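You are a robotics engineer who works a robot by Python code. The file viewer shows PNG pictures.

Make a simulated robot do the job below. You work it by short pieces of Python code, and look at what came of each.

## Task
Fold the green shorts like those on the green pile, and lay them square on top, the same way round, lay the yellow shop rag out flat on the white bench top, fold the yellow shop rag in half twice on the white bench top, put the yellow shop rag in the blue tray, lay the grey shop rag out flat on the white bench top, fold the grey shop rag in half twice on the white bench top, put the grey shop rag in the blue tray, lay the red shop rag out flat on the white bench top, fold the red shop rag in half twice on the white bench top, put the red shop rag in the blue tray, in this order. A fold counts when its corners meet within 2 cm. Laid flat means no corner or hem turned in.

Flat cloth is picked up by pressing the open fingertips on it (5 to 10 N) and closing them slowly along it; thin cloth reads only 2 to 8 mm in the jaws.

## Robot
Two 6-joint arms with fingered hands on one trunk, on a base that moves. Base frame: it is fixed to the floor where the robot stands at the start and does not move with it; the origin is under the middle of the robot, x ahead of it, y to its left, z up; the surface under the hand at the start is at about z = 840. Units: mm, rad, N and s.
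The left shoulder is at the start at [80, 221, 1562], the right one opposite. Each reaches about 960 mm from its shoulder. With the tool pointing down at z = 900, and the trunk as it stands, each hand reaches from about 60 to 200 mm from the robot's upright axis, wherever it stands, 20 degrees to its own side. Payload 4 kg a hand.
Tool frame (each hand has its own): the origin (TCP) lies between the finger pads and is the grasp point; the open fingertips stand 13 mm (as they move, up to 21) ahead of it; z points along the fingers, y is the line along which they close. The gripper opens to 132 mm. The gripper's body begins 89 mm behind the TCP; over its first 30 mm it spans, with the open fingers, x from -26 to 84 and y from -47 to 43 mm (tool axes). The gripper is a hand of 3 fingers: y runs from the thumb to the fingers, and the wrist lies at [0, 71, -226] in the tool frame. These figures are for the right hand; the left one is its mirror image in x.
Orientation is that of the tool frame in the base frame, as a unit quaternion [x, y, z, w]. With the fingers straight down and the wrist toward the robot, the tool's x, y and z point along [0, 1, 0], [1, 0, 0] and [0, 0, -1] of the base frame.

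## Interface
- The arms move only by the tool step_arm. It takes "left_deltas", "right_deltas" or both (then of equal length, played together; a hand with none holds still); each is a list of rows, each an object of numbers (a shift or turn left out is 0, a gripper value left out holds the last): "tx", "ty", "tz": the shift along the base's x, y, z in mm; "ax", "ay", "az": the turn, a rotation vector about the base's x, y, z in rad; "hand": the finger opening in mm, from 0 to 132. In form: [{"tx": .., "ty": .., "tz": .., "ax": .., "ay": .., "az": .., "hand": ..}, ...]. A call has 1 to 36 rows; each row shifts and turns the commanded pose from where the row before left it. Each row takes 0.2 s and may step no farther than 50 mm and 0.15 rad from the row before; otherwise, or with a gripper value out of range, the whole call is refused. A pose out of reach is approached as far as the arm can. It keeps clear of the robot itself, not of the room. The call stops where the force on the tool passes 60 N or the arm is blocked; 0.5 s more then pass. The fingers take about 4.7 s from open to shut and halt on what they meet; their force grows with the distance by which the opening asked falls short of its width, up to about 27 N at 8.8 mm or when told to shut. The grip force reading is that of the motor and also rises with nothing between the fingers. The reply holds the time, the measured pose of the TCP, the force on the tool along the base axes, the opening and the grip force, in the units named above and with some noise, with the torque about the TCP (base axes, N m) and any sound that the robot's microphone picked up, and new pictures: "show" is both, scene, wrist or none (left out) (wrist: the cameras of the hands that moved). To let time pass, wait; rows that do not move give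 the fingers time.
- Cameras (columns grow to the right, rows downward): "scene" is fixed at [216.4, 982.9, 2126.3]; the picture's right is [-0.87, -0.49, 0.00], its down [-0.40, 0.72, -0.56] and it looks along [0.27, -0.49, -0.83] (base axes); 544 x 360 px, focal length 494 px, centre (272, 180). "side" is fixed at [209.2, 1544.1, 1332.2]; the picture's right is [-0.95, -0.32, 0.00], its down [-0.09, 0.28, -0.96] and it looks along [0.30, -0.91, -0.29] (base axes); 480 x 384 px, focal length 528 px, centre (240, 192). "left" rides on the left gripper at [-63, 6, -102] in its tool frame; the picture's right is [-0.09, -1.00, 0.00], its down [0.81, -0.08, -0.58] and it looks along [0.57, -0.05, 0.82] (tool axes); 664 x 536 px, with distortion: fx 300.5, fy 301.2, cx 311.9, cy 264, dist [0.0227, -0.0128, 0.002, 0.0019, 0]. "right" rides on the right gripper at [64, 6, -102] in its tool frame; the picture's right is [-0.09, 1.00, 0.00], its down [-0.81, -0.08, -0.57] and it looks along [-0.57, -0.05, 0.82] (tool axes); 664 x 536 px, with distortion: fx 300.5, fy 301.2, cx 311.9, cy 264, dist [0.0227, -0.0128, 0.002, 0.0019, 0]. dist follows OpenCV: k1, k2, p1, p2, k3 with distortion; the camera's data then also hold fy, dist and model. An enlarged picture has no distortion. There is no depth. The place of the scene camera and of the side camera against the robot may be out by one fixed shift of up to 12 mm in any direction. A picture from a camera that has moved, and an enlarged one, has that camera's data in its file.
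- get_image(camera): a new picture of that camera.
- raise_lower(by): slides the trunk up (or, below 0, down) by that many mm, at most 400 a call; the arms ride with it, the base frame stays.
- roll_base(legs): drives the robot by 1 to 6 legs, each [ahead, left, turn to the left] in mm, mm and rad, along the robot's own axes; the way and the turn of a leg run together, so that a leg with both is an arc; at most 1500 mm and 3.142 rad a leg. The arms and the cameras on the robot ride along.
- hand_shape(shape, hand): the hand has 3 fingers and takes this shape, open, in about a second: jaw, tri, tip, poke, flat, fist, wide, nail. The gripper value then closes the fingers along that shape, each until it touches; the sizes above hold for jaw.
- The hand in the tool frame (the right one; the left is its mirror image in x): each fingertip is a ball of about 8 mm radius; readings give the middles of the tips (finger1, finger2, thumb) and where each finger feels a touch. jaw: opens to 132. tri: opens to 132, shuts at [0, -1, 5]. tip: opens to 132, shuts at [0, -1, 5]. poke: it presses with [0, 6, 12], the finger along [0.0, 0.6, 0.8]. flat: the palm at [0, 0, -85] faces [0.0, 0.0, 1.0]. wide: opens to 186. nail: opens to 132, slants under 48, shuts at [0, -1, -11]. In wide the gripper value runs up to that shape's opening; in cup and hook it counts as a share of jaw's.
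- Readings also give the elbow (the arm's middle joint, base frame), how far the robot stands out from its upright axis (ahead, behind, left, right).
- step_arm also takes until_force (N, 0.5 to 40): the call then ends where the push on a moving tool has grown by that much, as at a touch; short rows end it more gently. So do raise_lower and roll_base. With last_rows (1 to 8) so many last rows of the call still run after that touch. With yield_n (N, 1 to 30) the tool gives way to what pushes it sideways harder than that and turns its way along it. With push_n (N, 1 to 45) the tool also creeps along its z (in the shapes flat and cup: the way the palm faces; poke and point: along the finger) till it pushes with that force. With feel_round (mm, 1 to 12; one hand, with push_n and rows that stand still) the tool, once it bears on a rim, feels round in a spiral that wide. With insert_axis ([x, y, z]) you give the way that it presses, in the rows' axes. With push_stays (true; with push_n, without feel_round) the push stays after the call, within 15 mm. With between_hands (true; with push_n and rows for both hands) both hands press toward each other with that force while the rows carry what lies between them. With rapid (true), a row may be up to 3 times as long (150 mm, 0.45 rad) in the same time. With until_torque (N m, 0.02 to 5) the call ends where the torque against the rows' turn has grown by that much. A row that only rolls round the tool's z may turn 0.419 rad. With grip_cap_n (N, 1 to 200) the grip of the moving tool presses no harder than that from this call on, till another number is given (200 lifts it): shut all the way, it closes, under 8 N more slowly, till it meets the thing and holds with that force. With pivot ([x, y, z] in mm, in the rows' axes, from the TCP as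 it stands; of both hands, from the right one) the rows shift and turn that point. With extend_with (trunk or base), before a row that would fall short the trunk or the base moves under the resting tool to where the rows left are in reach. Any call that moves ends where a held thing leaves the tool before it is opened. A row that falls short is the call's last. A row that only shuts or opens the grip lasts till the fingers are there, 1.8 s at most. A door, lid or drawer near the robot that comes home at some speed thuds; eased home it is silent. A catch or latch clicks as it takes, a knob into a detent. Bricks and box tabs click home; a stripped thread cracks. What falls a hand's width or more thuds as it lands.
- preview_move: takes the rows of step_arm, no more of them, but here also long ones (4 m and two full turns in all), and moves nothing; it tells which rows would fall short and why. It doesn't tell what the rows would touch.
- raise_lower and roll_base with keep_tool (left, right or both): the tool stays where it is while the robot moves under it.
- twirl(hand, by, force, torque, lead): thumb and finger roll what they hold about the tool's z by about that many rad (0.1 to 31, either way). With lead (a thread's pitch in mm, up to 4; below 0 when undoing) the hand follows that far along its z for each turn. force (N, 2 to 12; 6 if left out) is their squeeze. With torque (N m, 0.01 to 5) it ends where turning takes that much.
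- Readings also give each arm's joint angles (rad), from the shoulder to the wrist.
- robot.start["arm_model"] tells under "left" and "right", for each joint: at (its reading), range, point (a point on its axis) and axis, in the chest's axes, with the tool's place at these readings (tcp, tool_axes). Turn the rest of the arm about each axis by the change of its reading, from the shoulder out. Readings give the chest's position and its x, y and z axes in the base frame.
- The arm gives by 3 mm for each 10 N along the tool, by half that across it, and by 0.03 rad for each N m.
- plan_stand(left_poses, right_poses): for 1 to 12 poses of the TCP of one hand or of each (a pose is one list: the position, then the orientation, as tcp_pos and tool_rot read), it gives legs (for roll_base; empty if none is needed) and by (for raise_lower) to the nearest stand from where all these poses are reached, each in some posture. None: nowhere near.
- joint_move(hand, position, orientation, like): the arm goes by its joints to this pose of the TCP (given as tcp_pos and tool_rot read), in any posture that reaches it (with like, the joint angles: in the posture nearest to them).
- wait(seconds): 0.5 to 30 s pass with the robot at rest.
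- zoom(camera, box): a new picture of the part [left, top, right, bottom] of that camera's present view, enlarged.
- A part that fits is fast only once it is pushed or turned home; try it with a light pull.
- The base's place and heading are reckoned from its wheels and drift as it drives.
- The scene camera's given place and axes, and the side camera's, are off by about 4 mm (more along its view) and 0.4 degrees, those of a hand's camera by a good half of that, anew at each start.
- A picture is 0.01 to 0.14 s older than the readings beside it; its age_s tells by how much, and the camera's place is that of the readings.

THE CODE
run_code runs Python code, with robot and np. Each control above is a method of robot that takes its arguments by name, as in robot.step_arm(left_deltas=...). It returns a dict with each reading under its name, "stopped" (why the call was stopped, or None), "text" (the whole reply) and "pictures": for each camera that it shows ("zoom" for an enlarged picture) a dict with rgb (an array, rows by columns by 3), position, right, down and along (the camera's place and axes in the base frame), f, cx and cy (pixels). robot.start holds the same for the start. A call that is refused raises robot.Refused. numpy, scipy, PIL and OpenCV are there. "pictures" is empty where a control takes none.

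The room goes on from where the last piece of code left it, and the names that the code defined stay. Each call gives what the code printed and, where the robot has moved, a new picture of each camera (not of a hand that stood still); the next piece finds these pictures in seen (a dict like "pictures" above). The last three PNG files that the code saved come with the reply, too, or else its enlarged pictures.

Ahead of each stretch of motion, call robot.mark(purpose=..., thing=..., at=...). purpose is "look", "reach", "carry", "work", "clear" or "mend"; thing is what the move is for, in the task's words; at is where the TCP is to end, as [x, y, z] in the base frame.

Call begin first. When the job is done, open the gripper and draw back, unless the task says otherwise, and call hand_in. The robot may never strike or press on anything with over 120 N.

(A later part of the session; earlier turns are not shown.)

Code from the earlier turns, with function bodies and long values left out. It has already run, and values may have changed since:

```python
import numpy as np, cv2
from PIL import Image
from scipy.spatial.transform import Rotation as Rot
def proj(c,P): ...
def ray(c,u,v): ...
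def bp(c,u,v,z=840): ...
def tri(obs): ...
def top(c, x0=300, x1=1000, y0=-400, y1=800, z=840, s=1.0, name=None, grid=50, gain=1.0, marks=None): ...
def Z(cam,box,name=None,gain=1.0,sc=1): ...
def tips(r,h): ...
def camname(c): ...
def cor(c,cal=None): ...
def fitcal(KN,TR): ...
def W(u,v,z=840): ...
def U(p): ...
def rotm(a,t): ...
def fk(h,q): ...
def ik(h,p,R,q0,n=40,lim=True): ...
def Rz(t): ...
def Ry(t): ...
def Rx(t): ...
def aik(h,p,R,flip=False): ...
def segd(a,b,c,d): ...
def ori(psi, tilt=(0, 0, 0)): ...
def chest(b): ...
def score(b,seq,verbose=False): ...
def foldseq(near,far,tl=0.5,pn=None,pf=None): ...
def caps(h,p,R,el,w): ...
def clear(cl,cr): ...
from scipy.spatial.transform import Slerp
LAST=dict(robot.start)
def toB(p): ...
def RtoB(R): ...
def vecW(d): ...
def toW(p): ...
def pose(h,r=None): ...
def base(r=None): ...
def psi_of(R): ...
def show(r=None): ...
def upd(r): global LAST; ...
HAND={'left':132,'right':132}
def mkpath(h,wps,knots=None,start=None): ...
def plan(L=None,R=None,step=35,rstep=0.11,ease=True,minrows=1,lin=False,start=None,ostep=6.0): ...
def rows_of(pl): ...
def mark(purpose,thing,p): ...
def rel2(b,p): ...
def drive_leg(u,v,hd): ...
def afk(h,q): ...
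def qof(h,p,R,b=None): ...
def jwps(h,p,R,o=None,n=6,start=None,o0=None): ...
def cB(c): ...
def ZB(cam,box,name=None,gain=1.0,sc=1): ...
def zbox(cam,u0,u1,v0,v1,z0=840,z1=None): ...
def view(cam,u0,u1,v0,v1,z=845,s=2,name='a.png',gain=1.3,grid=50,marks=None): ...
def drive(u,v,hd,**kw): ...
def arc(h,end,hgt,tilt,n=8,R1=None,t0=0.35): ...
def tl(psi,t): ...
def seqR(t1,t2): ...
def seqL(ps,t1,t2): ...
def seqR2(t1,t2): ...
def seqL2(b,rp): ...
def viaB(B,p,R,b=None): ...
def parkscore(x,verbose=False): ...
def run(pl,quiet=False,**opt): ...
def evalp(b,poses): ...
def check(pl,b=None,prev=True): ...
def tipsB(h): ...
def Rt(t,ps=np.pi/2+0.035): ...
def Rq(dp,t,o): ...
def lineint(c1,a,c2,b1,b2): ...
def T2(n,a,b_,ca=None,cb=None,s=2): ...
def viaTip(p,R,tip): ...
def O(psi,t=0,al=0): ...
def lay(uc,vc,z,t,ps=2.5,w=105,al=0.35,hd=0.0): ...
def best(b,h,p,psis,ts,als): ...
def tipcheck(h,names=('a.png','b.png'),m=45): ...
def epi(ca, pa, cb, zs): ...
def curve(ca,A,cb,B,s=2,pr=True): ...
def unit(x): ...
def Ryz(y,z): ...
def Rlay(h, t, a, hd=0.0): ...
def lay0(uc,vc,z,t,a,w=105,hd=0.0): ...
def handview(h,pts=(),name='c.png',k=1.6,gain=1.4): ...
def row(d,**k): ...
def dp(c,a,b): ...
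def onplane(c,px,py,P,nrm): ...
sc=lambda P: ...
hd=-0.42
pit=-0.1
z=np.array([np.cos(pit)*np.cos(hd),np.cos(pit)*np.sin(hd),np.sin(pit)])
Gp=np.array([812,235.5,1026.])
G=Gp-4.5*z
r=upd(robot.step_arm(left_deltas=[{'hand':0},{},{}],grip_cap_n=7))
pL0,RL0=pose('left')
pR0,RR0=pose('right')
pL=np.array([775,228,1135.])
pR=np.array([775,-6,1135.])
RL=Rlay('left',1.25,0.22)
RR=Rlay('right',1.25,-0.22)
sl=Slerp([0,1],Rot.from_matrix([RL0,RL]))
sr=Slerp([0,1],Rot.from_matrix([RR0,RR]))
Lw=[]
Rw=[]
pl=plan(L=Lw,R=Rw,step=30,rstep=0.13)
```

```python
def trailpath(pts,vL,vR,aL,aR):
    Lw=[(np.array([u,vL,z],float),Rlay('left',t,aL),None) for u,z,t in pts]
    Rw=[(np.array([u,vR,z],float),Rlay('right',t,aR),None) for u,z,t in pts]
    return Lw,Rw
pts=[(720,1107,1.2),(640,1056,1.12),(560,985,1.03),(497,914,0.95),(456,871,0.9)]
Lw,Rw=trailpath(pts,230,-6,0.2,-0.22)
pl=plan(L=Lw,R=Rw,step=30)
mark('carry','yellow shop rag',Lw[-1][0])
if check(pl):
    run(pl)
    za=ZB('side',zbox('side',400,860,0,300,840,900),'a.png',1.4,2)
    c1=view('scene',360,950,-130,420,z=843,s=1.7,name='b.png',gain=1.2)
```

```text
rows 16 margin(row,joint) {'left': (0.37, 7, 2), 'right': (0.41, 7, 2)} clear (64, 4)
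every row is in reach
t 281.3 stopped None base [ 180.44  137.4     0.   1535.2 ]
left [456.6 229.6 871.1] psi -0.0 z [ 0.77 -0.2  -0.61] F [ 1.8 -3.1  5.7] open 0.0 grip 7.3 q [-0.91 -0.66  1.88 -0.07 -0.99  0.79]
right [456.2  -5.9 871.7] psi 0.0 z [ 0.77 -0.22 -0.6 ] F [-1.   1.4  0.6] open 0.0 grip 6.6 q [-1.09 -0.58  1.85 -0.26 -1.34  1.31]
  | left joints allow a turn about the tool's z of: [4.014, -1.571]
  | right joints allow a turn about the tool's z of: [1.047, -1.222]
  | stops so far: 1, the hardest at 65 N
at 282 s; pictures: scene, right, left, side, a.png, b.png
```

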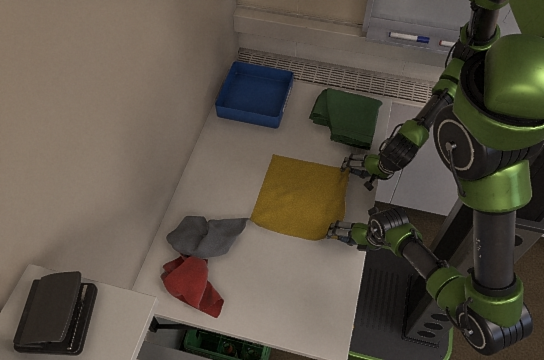

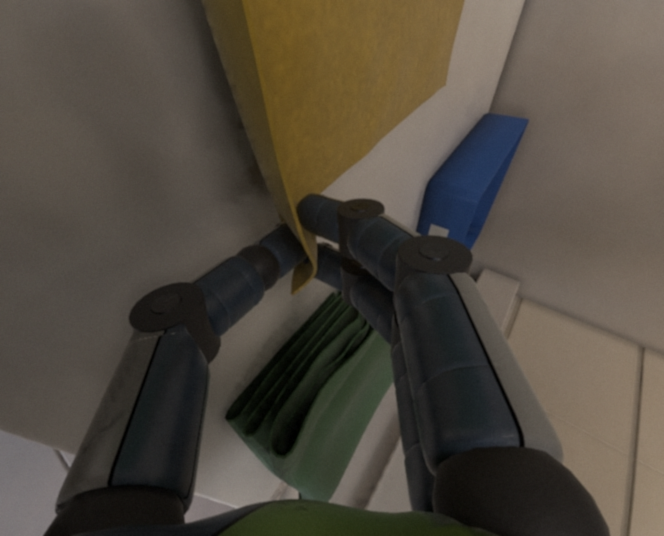

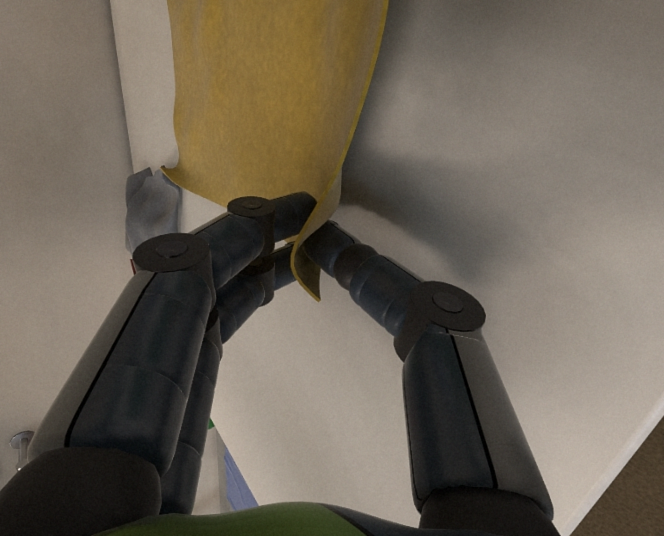

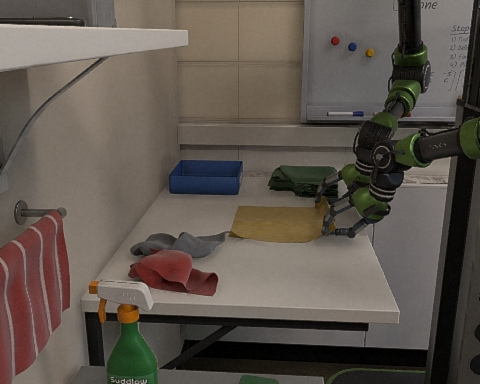

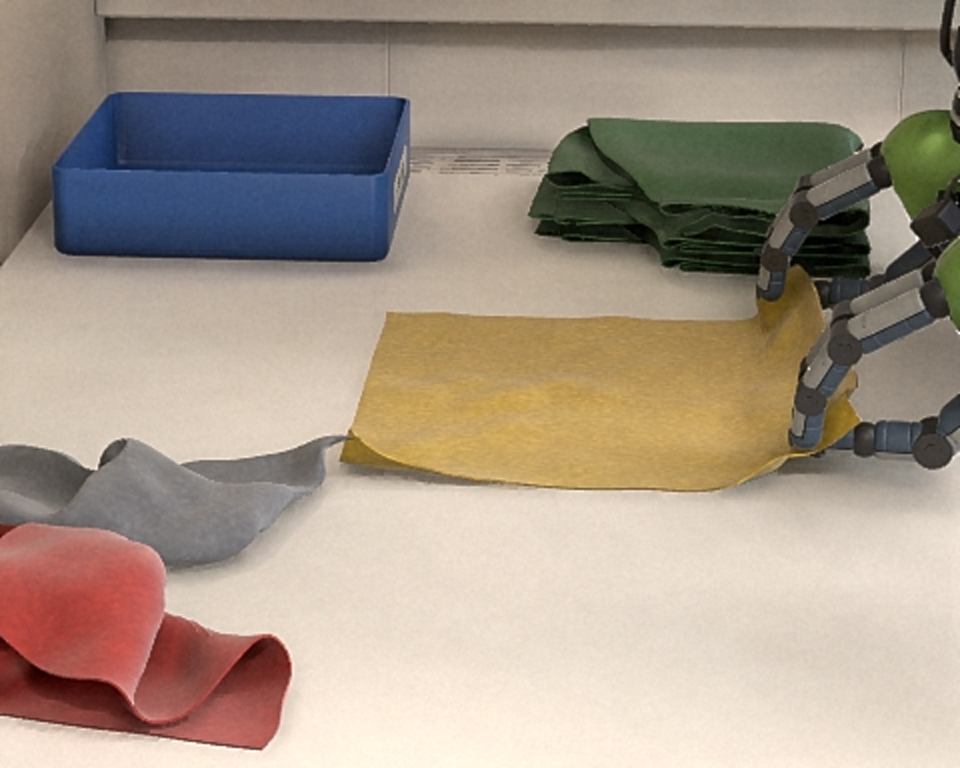

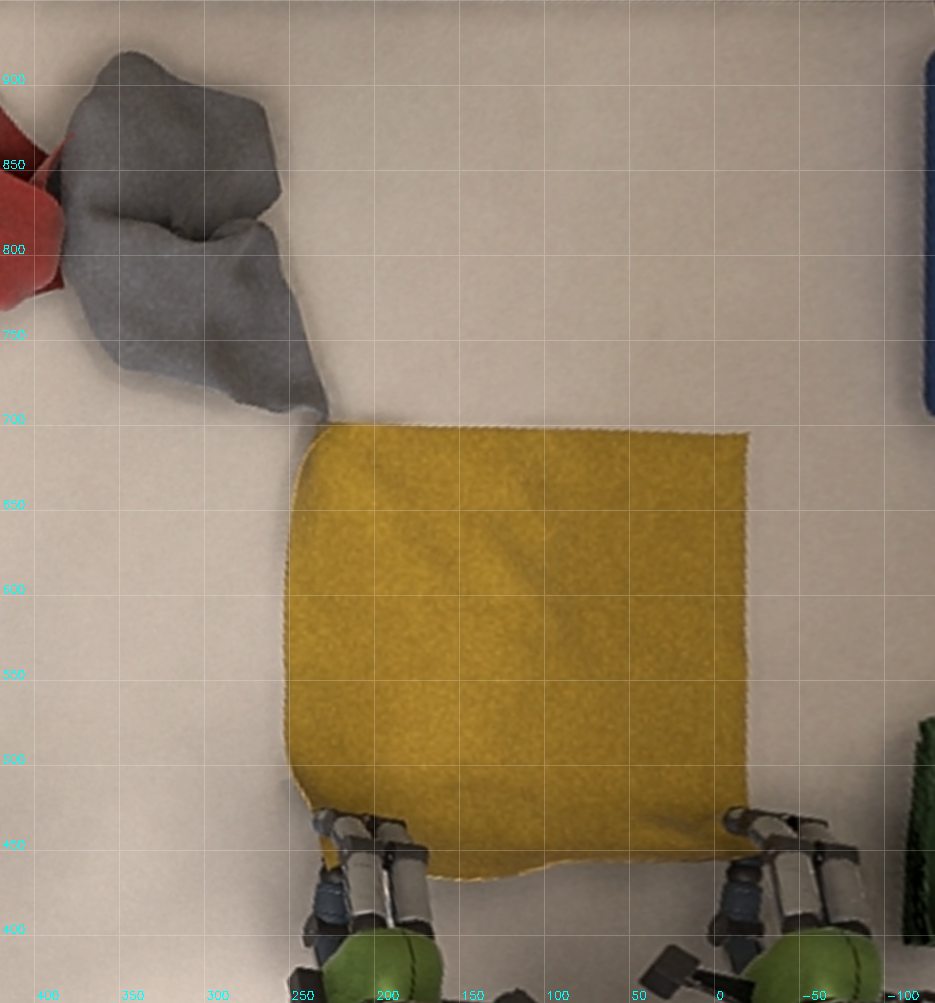

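```python
RL=Rlay('left',0.85,0.2);RR=Rlay('right',0.85,-0.2)
pL=np.array([436,207,868.]);pR=np.array([436,-29,868.])
pl=plan(L=[(pL,RL,None)],R=[(pR,RR,None)],step=12)
mark('carry','yellow shop rag',pL)
if check(pl):
    run(pl)
    za=ZB('side',zbox('side',600,860,150,300,840,900),'a.png',1.4,2)
    c1=view('scene',360,950,-130,420,z=843,s=1.7,name='b.png',gain=1.2)
```

```text
rows 5 margin(row,joint) {'left': (0.49, 0, 1), 'right': (0.51, 5, 1)} clear (64, 1)
every row is in reach
t 283.5 stopped None base [ 180.32  137.33    0.   1535.2 ]
left [436.2 207.1 868.1] psi 0.0 z [ 0.73 -0.2  -0.65] F [ 2.  -3.3  5.3] open 0.0 grip 6.9 q [-1.07 -0.64  1.89 -0.05 -1.05  0.95]
right [435.4 -28.8 867.9] psi 0.0 z [ 0.74 -0.2  -0.65] F [-0.7  1.7  0.3] open 0.0 grip 6.8 q [-1.06 -0.65  1.89 -0.21 -1.31  1.26]
  | left joints allow a turn about the tool's z of: [2.793, -1.222]
  | right joints allow a turn about the tool's z of: [1.047, -1.222]
  | stops so far: 1, the hardest at 65 N
at 284 s; pictures: scene, right, left, side, a.png, b.png
```

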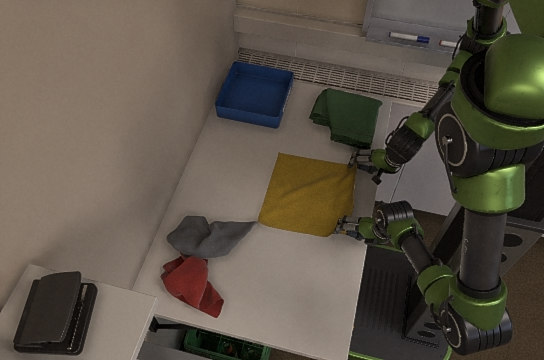

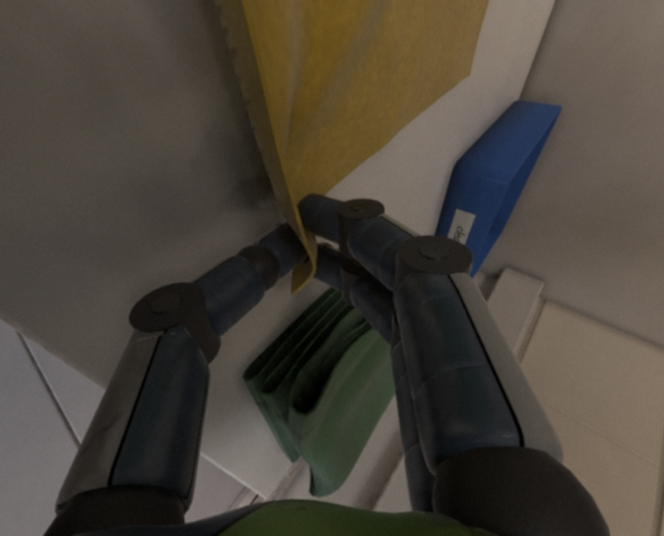

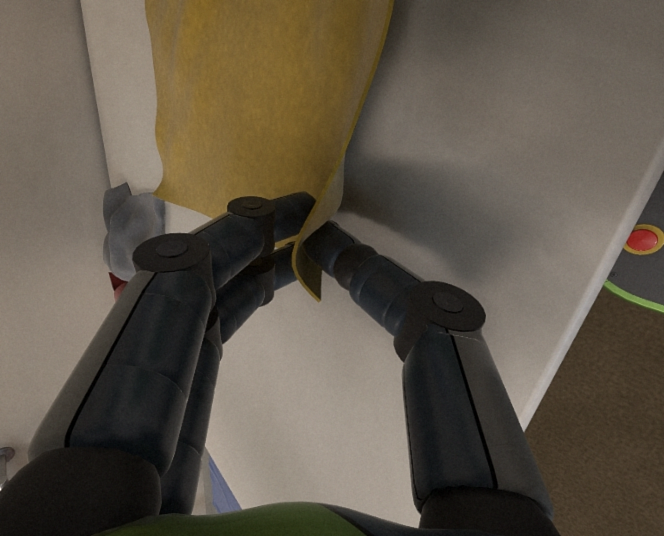

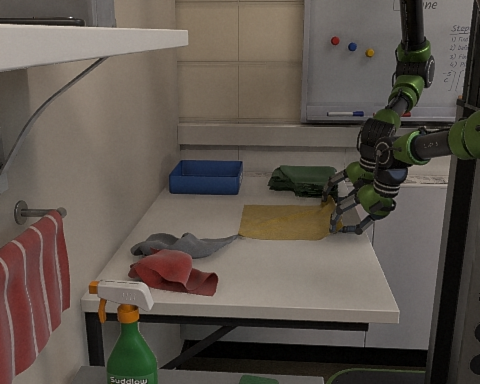

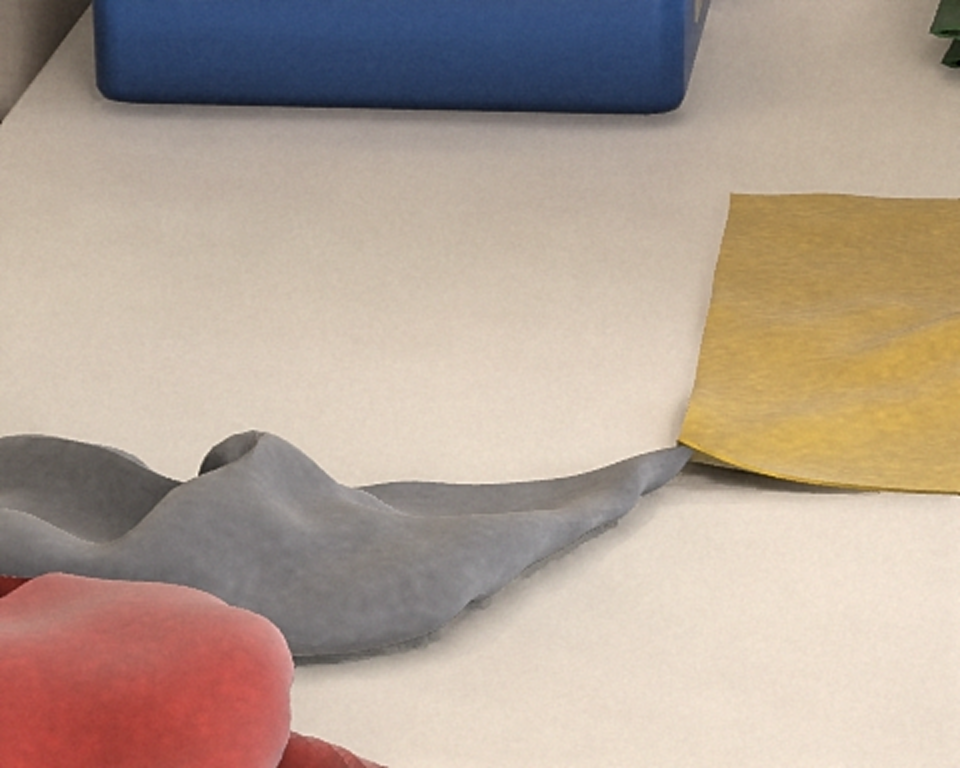

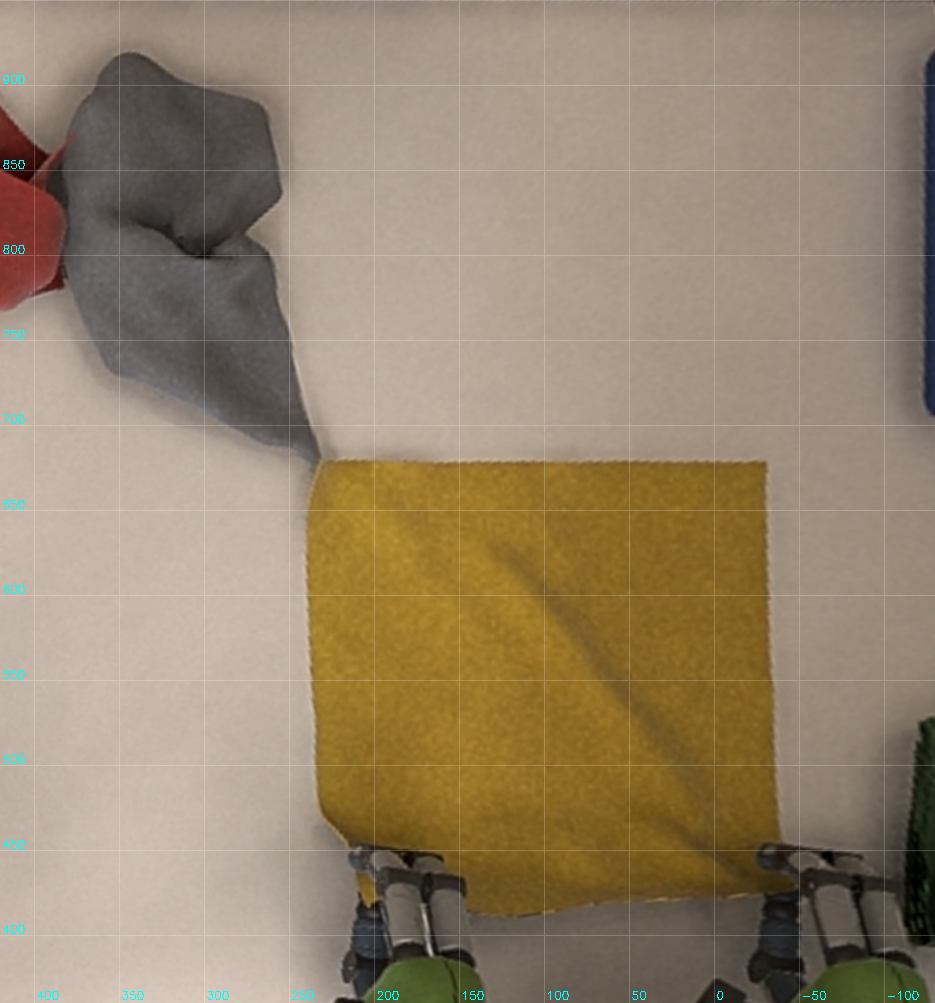

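```python
b=base()
for zt in (1535,1560,1586):
  bb=np.array([b[0],b[1],b[2],zt])
  for a in (0,0.15,0.3):
    print(zt,a,[round(float(score(bb,[lay0(uu,100,853,0,a,w=104)])),2) for uu in (500,545,600)],end=' ')
    o,cl_=evalp(bb,lay0(545,100,853,0,a,w=104));print(o['left'][0].round(2),o['right'][0].round(2),round(cl_))
bb=b
for ps in (3.14,):
    o,cl_=evalp(bb,lay(545,100,853,0,ps,w=104));print(o['left'][0].round(2),o['right'][0].round(2),round(cl_),o['left'][1],o['right'][1])
```

```text
1535 0 [-0.11, -0.11, -0.09] [-0.4   0.05  1.38  0.29 -2.07  0.46] [-0.22 -0.01  1.45  0.16 -2.12  0.25] 34
1535 0.15 [-0.1, -0.1, -0.08] [-0.32  0.02  1.41  0.36 -2.05  0.33] [-0.13 -0.02  1.46  0.23 -2.11  0.12] 68
1535 0.3 [-0.1, -0.1, -0.07] [-0.24  0.    1.41  0.43 -2.03  0.19] [-0.04 -0.03  1.44  0.3  -2.1  -0.01] 103
1560 0 [-0.04, -0.04, -0.01] [-0.4   0.07  1.28  0.28 -1.99  0.43] [-0.22  0.01  1.35  0.16 -2.04  0.24] 34
1560 0.15 [-0.03, -0.03, 0.0] [-0.32  0.04  1.31  0.34 -1.97  0.3 ] [-0.13 -0.    1.36  0.22 -2.03  0.1 ] 68
1560 0.3 [-0.03, -0.02, 0.01] [-0.24  0.02  1.3   0.41 -1.96  0.16] [-0.04 -0.    1.34  0.28 -2.03 -0.04] 103
1586 0 [0.04, 0.05, 0.09] [-0.4   0.1   1.16  0.27 -1.91  0.41] [-0.22  0.04  1.24  0.15 -1.96  0.23] 34
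1586 0.15 [0.05, 0.06, 0.09] [-0.32  0.07  1.19  0.33 -1.89  0.27] [-0.13  0.02  1.25  0.21 -1.95  0.08] 68
1586 0.3 [0.05, 0.06, 0.1] [-0.24  0.05  1.19  0.4  -1.88  0.12] [-0.04  0.03  1.22  0.27 -1.95 -0.06] 103
[-0.61 -0.28  1.7  -0.49 -0.88 -2.32] [-0.35 -0.37  1.77 -0.32 -0.76 -2.63] 104 0.6777459824755434 0.36892894863484305
at 284 s; pictures: none, as the robot has not moved
```

```python
def release_lay(back=42,rise=45,op=14):
    P={h:pose(h) for h in('left','right')}
    mark('clear',THING,P['left'][0]+[-back-8,10,rise])
    r=upd(robot.step_arm(left_deltas=[{'hand':op}],right_deltas=[{'hand':op}]));HAND['left']=HAND['right']=op
    W={}
    for h,s in(('left',1),('right',-1)):
        p,R=P[h];a=0.2*s
        W[h]=[(p+[-back*0.55,3*s,3],R,op+4),(p+[-back,6*s,rise*0.4],Rlay(h,0.7,0.2 if s>0 else -0.05),op+10),(p+[-back+4,10*s,rise],Rlay(h,0.55,0.2 if s>0 else 0.1),op+16)]
    pl=plan(L=W['left'],R=W['right'],step=18,rstep=0.1)
    if check(pl): run(pl)
THING='yellow shop rag'
release_lay()
upd(robot.wait(seconds=1.5))
za=ZB('side',zbox('side',380,720,-40,260,840,880),'a.png',1.4,2)
c1=view('scene',380,720,-80,280,z=842,s=2.6,name='b.png',gain=1.2)
```

```text
rows 8 margin(row,joint) {'left': (0.45, 8, 2), 'right': (0.34, 6, 1)} clear (66, 0)
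every row is in reach
t 287.6 stopped None base [ 179.88  137.24    0.   1535.2 ]
left [397.4 217.4 913.1] psi -0.0 z [ 0.51 -0.2  -0.83] F [ 1.4 -3.4  6.4] open 30.4 grip 0.0 q [-0.86 -0.69  2.13  0.22 -1.43  0.71]
right [397.  -38.7 913.5] psi 0.0 z [ 0.52  0.1  -0.85] F [-1.2  1.1 -0.2] open 29.9 grip 0.1 q [-0.26 -0.81  2.17  0.12 -1.5   0.18]
  | left joints allow a turn about the tool's z of: [2.618, -1.745]
  | right joints allow a turn about the tool's z of: [0.524, -2.269]
  | stops so far: 1, the hardest at 65 N
at 289 s; pictures: scene, right, left, side, a.png, b.png
```

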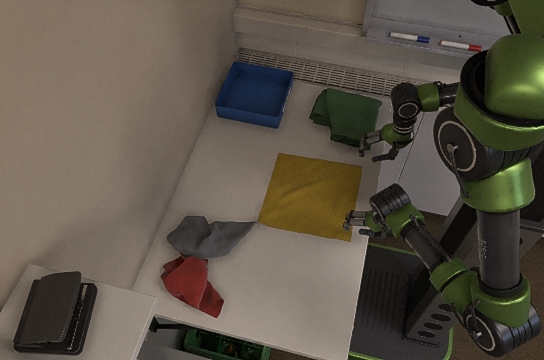

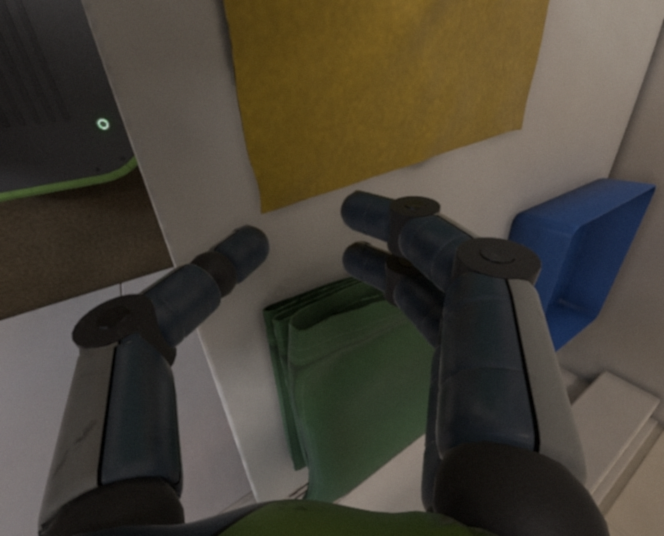

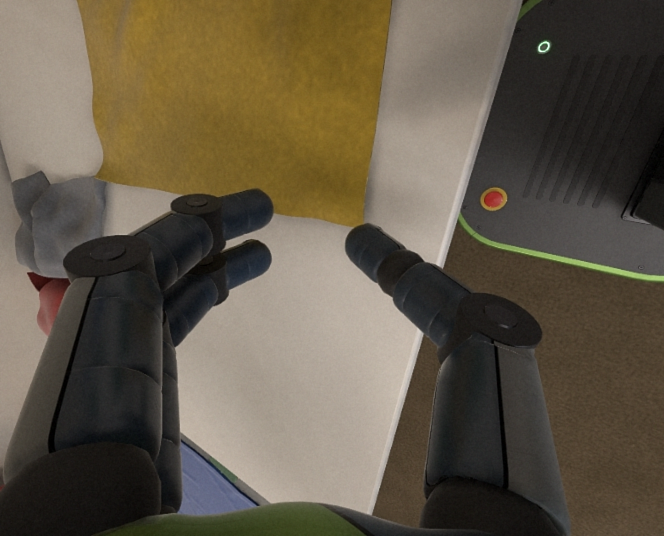

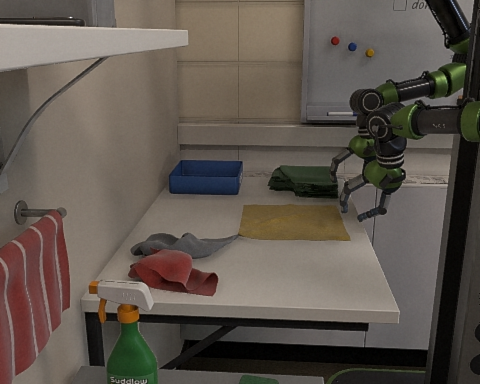

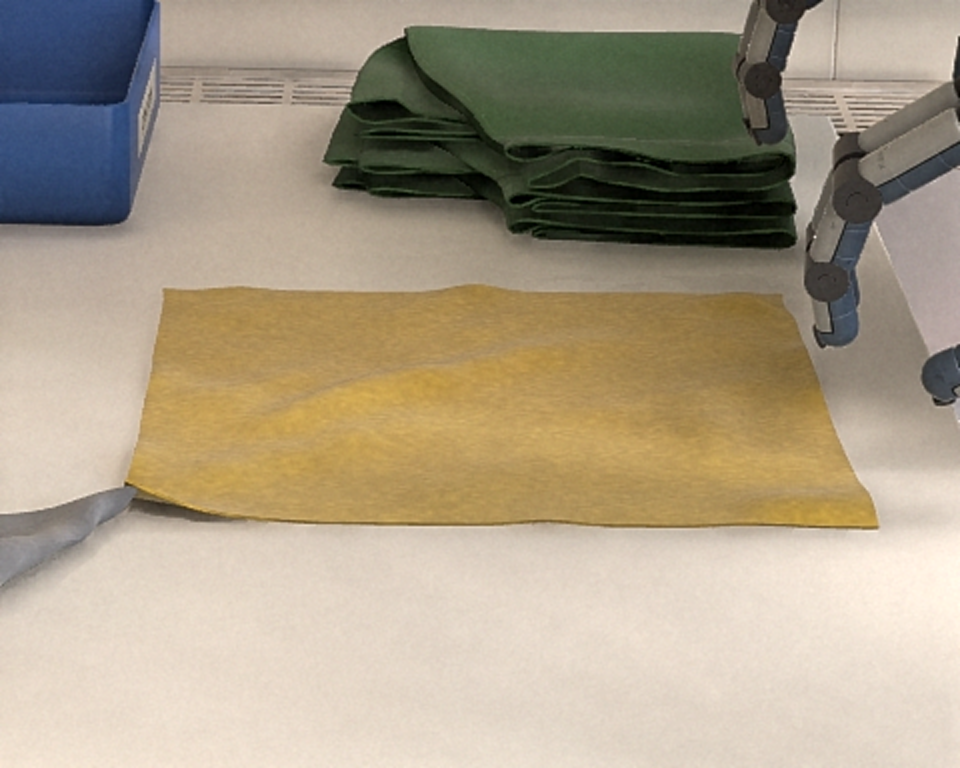

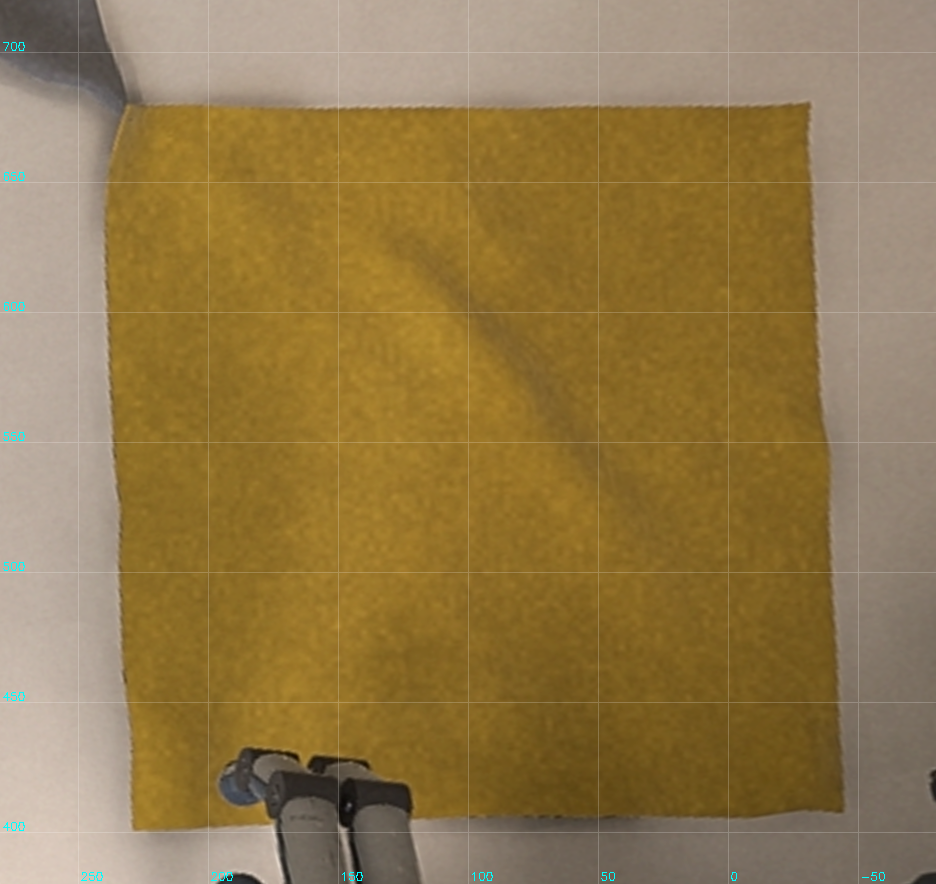

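```python
mL=np.array([540.5,203,0]);mR=np.array([543.5,-5,0]);Rm=O(np.pi+0.025)
mark('reach',THING,mL+[0,0,854])
def lifted(w,zmin):
    return [(np.array([p[0],p[1],max(p[2],zmin)]),R,o) for p,R,o in w]
wl=jwps('left',mL+[0,0,885],Rm,42,n=6);wr=jwps('right',mR+[0,0,885],Rm,42,n=6)
pl0,pr0=pose('left')[0],pose('right')[0]
f=np.linspace(0,1,7)[1:]
wl=[(pl0+(mL+[0,0,885]-pl0)*x+[0,0,22*np.sin(np.pi*x)],w[1],w[2]) for x,w in zip(f,wl)]
wr=[(pr0+(mR+[0,0,885]-pr0)*x+[0,0,22*np.sin(np.pi*x)],w[1],w[2]) for x,w in zip(f,wr)]
pl=plan(L=wl,R=wr,step=30,rstep=0.145)
if check(pl):
    run(pl)
    pts=[(679,240,850),(680.5,-31,842),(407.5,-44,842),(401,229,842),(540,237,842),(544,-38,842)]
    cl=handview('left',pts,'a.png');cr=handview('right',pts,'b.png')
```

```text
rows 25 margin(row,joint) {'left': (0.43, 4, 1), 'right': (-0.05, 8, 1)} clear (104, 25)
every row is in reach
t 294.7 stopped None base [ 181.31  137.18    0.   1535.2 ]
left [541.5 202.1 885.1] psi -3.11 z [-0. -0. -1.] F [ 1.6 -7.4 15.1] open 41.4 grip 0.2 q [-0.64 -0.3   1.83 -0.49 -1.   -2.31]
right [542.5  -5.2 884.4] psi 3.13 z [ 0.    0.02 -1.  ] F [ 2.2  2.2 -1.2] open 40.9 grip 0.1 q [-0.34 -0.41  1.9  -0.29 -0.83 -2.65]
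  | left joints allow a turn about the tool's z of: [0.349, -1.571]
  | right joints allow a turn about the tool's z of: [1.92, -0.175]
  | stops so far: 1, the hardest at 65 N
at 295 s; pictures: scene, right, left, side, a.png, b.png
```

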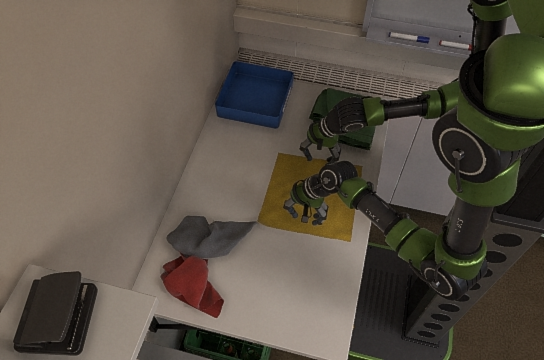

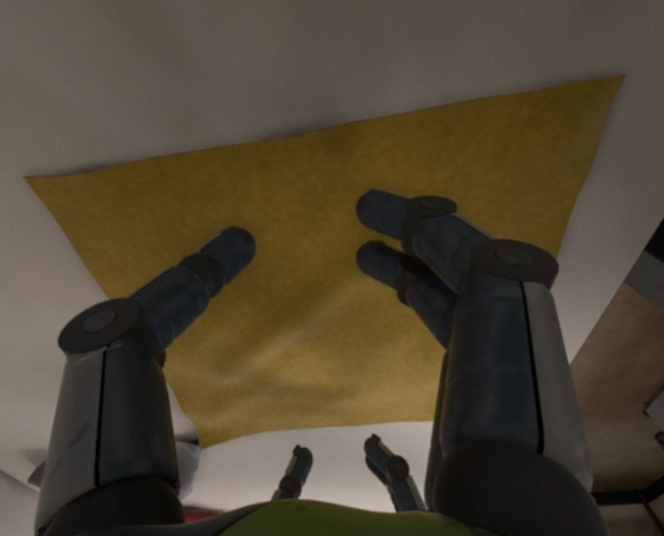

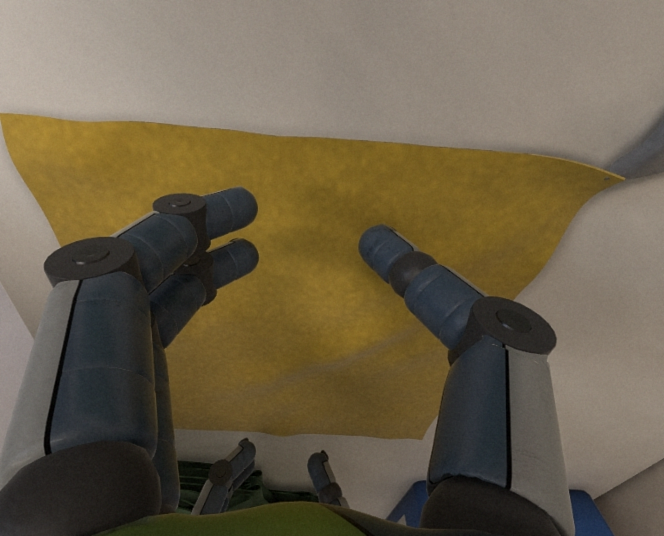

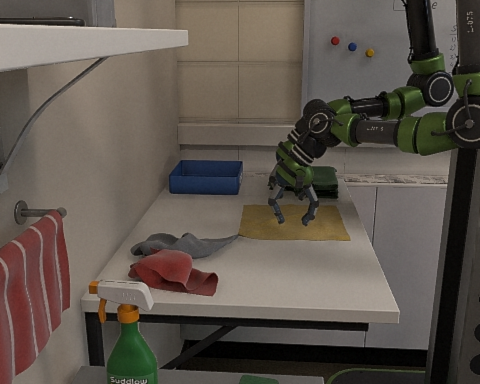

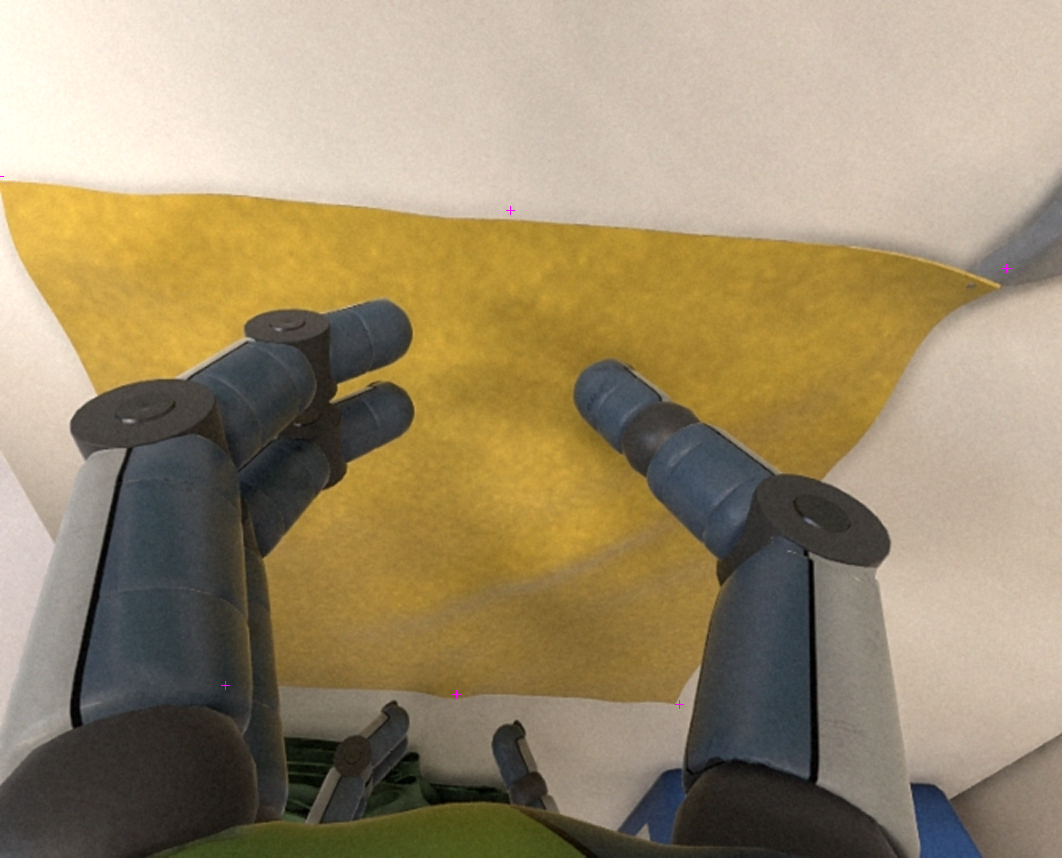

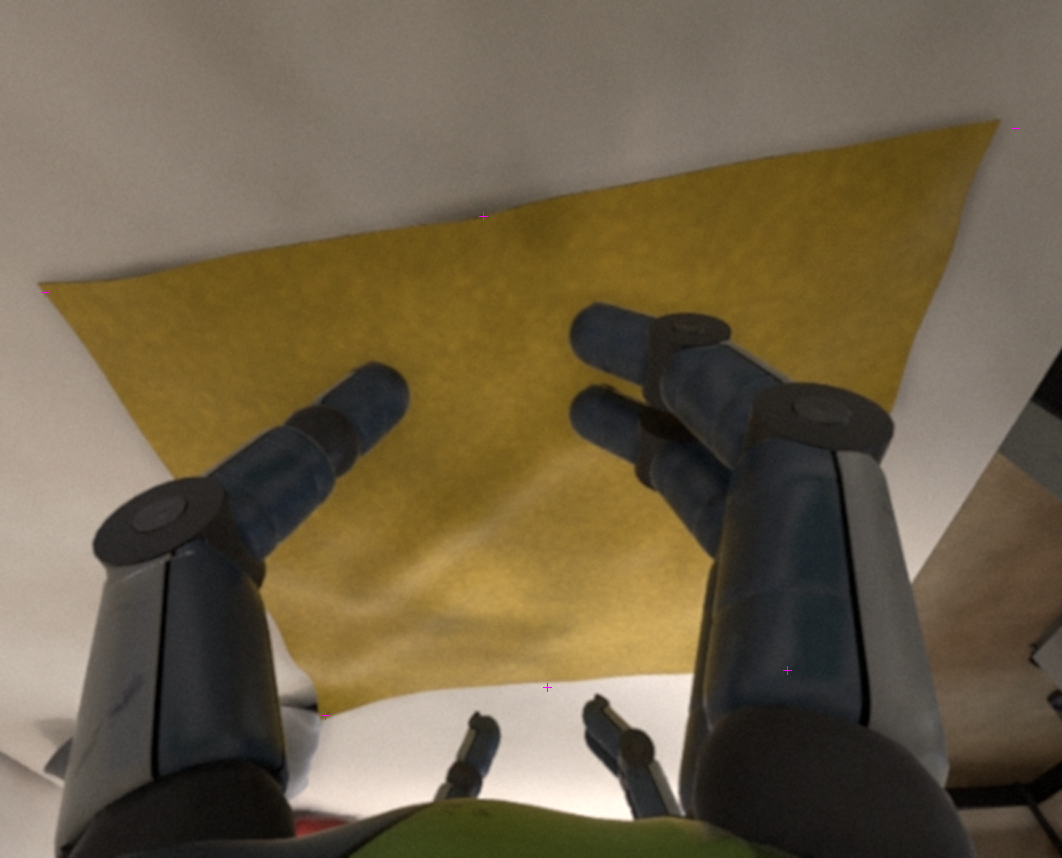

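```python
def tips2(name='a.png',cam='side',m=55):
    T=np.array(tipsB('left')).tolist()+np.array(tipsB('right')).tolist();T=np.array(T)
    z=ZB(cam,zbox(cam,T[:,0].min()-25,T[:,0].max()+25,T[:,1].min(),T[:,1].max(),T[:,2].min()-15,T[:,2].max()+15))
    im=np.clip(cv2.resize(z['rgb'],None,fx=2,fy=2,interpolation=cv2.INTER_CUBIC)*1.5,0,255).astype(np.uint8)
    for t in T:
        q=proj(z,t)*2;r=8*z['f']/np.linalg.norm(t-z['position'])*2
        cv2.circle(im,(int(round(q[0])),int(round(q[1]))),int(r),(255,0,255),1)
    Image.fromarray(im).save(name);print(T.round(1),z['f']*2/1400,'px/mm');return z
z=tips2()
```

```text
[[511.6 213.6 879.7]
 [513.2 189.6 879.4]
 [571.7 203.4 881. ]
 [513.5 -16.9 879.6]
 [513.8   6.8 879.9]
 [573.   -6.  880.1]] 7.058000000000001 px/mm
at 295 s; pictures: a.png
```

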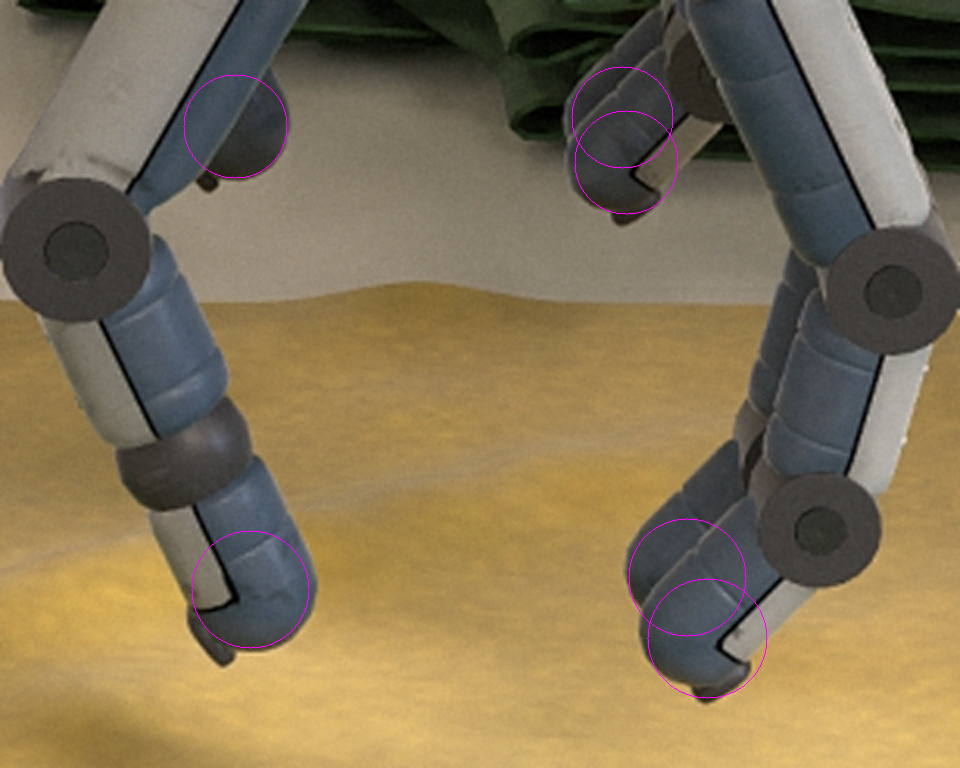

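```python
st={'left':(mL+[0,0,885],Rm),'right':(mR+[0,0,885],Rm)}
gL=mL+[-1.2,0,853.5];gR=mR+[0.3,0,853.5]
F0={h:np.array(LAST[h+'_wrist_force']) for h in('left','right')}
pl=plan(L=[(gL+[0,0,8],Rm,None),(gL,Rm,None)],R=[(gR+[0,0,8],Rm,None),(gR,Rm,None)],step=11,start=st)
run(pl)
print({h:(np.array(LAST[h+'_wrist_force'])-F0[h]).round(1) for h in F0})
print(LAST.get('left_touch'),LAST.get('right_touch'))
```

```text
t 296.0 stopped None base [ 180.63  137.35    0.   1535.4 ]
left [540.2 201.8 855.2] psi -3.11 z [-0. -0. -1.] F [ 0.7 -6.9 17.8] open 41.6 grip 0.0 q [-0.64 -0.29  1.72 -0.52 -0.92 -2.26]
right [543.3  -5.7 854.6] psi 3.12 z [ 0.    0.02 -1.  ] F [1.6 2.1 4.3] open 41.4 grip 0.0 q [-0.34 -0.39  1.79 -0.31 -0.76 -2.62]
  | left joints allow a turn about the tool's z of: [0.349, -1.745]
  | right joints allow a turn about the tool's z of: [2.094, -0.175]
  | stops so far: 1, the hardest at 65 N
{'left': array([-1. ,  0.3,  2.7]), 'right': array([-0.6, -0.3,  5.5])}
None None
at 296 s; pictures: scene, right, left, side
```

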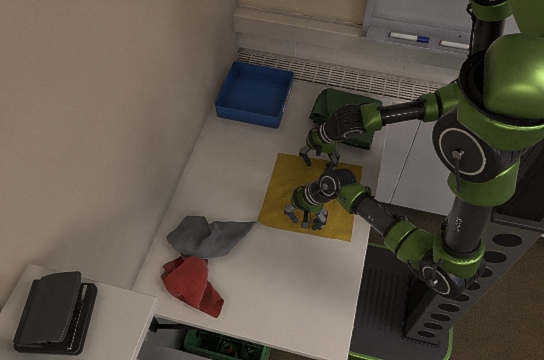

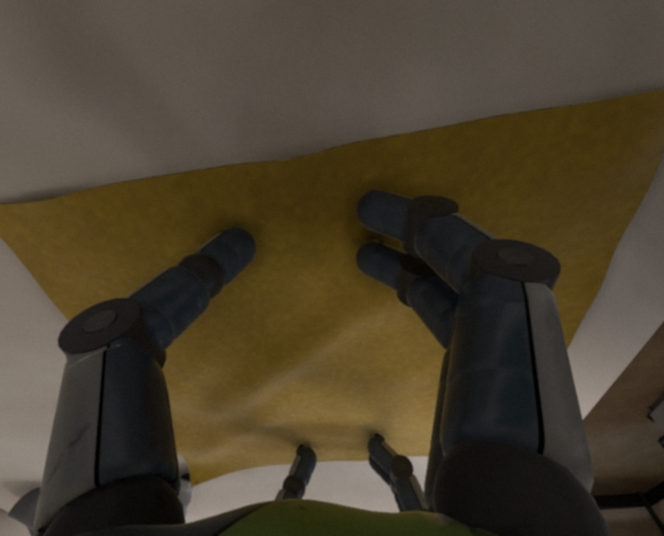

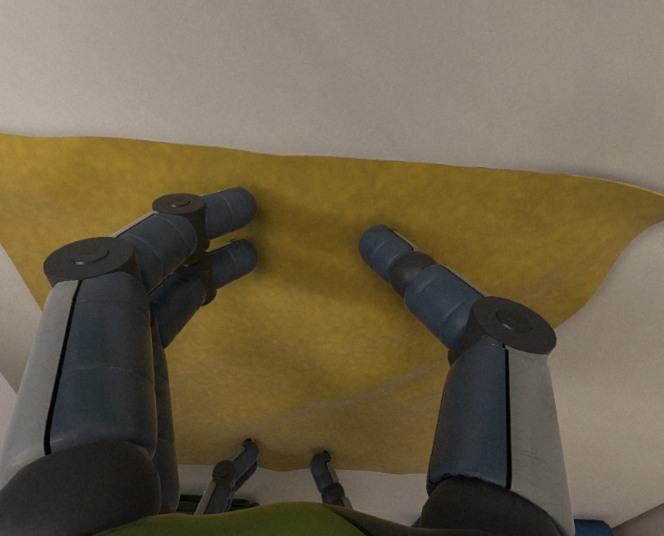

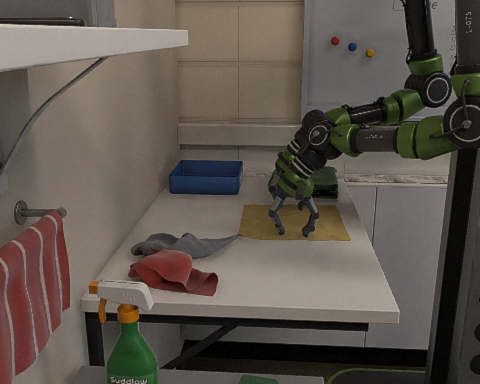

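```python
def closerows(o,dz=0): return [{'tz':dz}]+[{'hand':float(x)} for x in np.arange(o-6,5,-6)]+[{'hand':0},{},{}]
r=upd(robot.step_arm(left_deltas=closerows(42,-1.5),right_deltas=closerows(42,-0.7),grip_cap_n=15));HAND['left']=HAND['right']=0;show()
print(r['left_fingertips'],r['right_fingertips'])
gL=gL+[0,0,-1.5];gR=gR+[0,0,-0.7]
za=ZB('side',zbox('side',400,700,-40,260,840,880),'a.png',1.4,2)
```

```text
t 297.8 stopped stopped in row 3 (right hand): the held thing left the tool; the commanded pose is now the measured one base [ 181.24  137.3     0.   1535.1 ]
left [540.8 202.  854.1] psi -3.11 z [-0. -0. -1.] F [ 0.7 -7.2 18.2] open 19.3 grip 2.5 q [-0.64 -0.29  1.72 -0.52 -0.92 -2.26]
right [544.8  -5.3 855.3] psi 3.12 z [ 0.    0.02 -1.  ] F [3.  2.  2.4] open 30.8 grip 0.1 q [-0.34 -0.39  1.8  -0.31 -0.76 -2.63]
  | left joints allow a turn about the tool's z of: [0.349, -1.745]
  | right joints allow a turn about the tool's z of: [2.094, -0.175]
  | stops so far: 1, the hardest at 65 N
  | stopped in row 3 (right hand): the held thing left the tool; the commanded pose is now the measured one
[[-12.1, 16.1, 4.1], [11.4, 14.9, 3.6], [-0.5, -14.9, 3.0]] [[12.0, 25.7, 5.7], [-11.8, 23.6, 6.0], [-0.1, -24.1, 3.5]]
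at 298 s; pictures: scene, right, left, side, a.png
```

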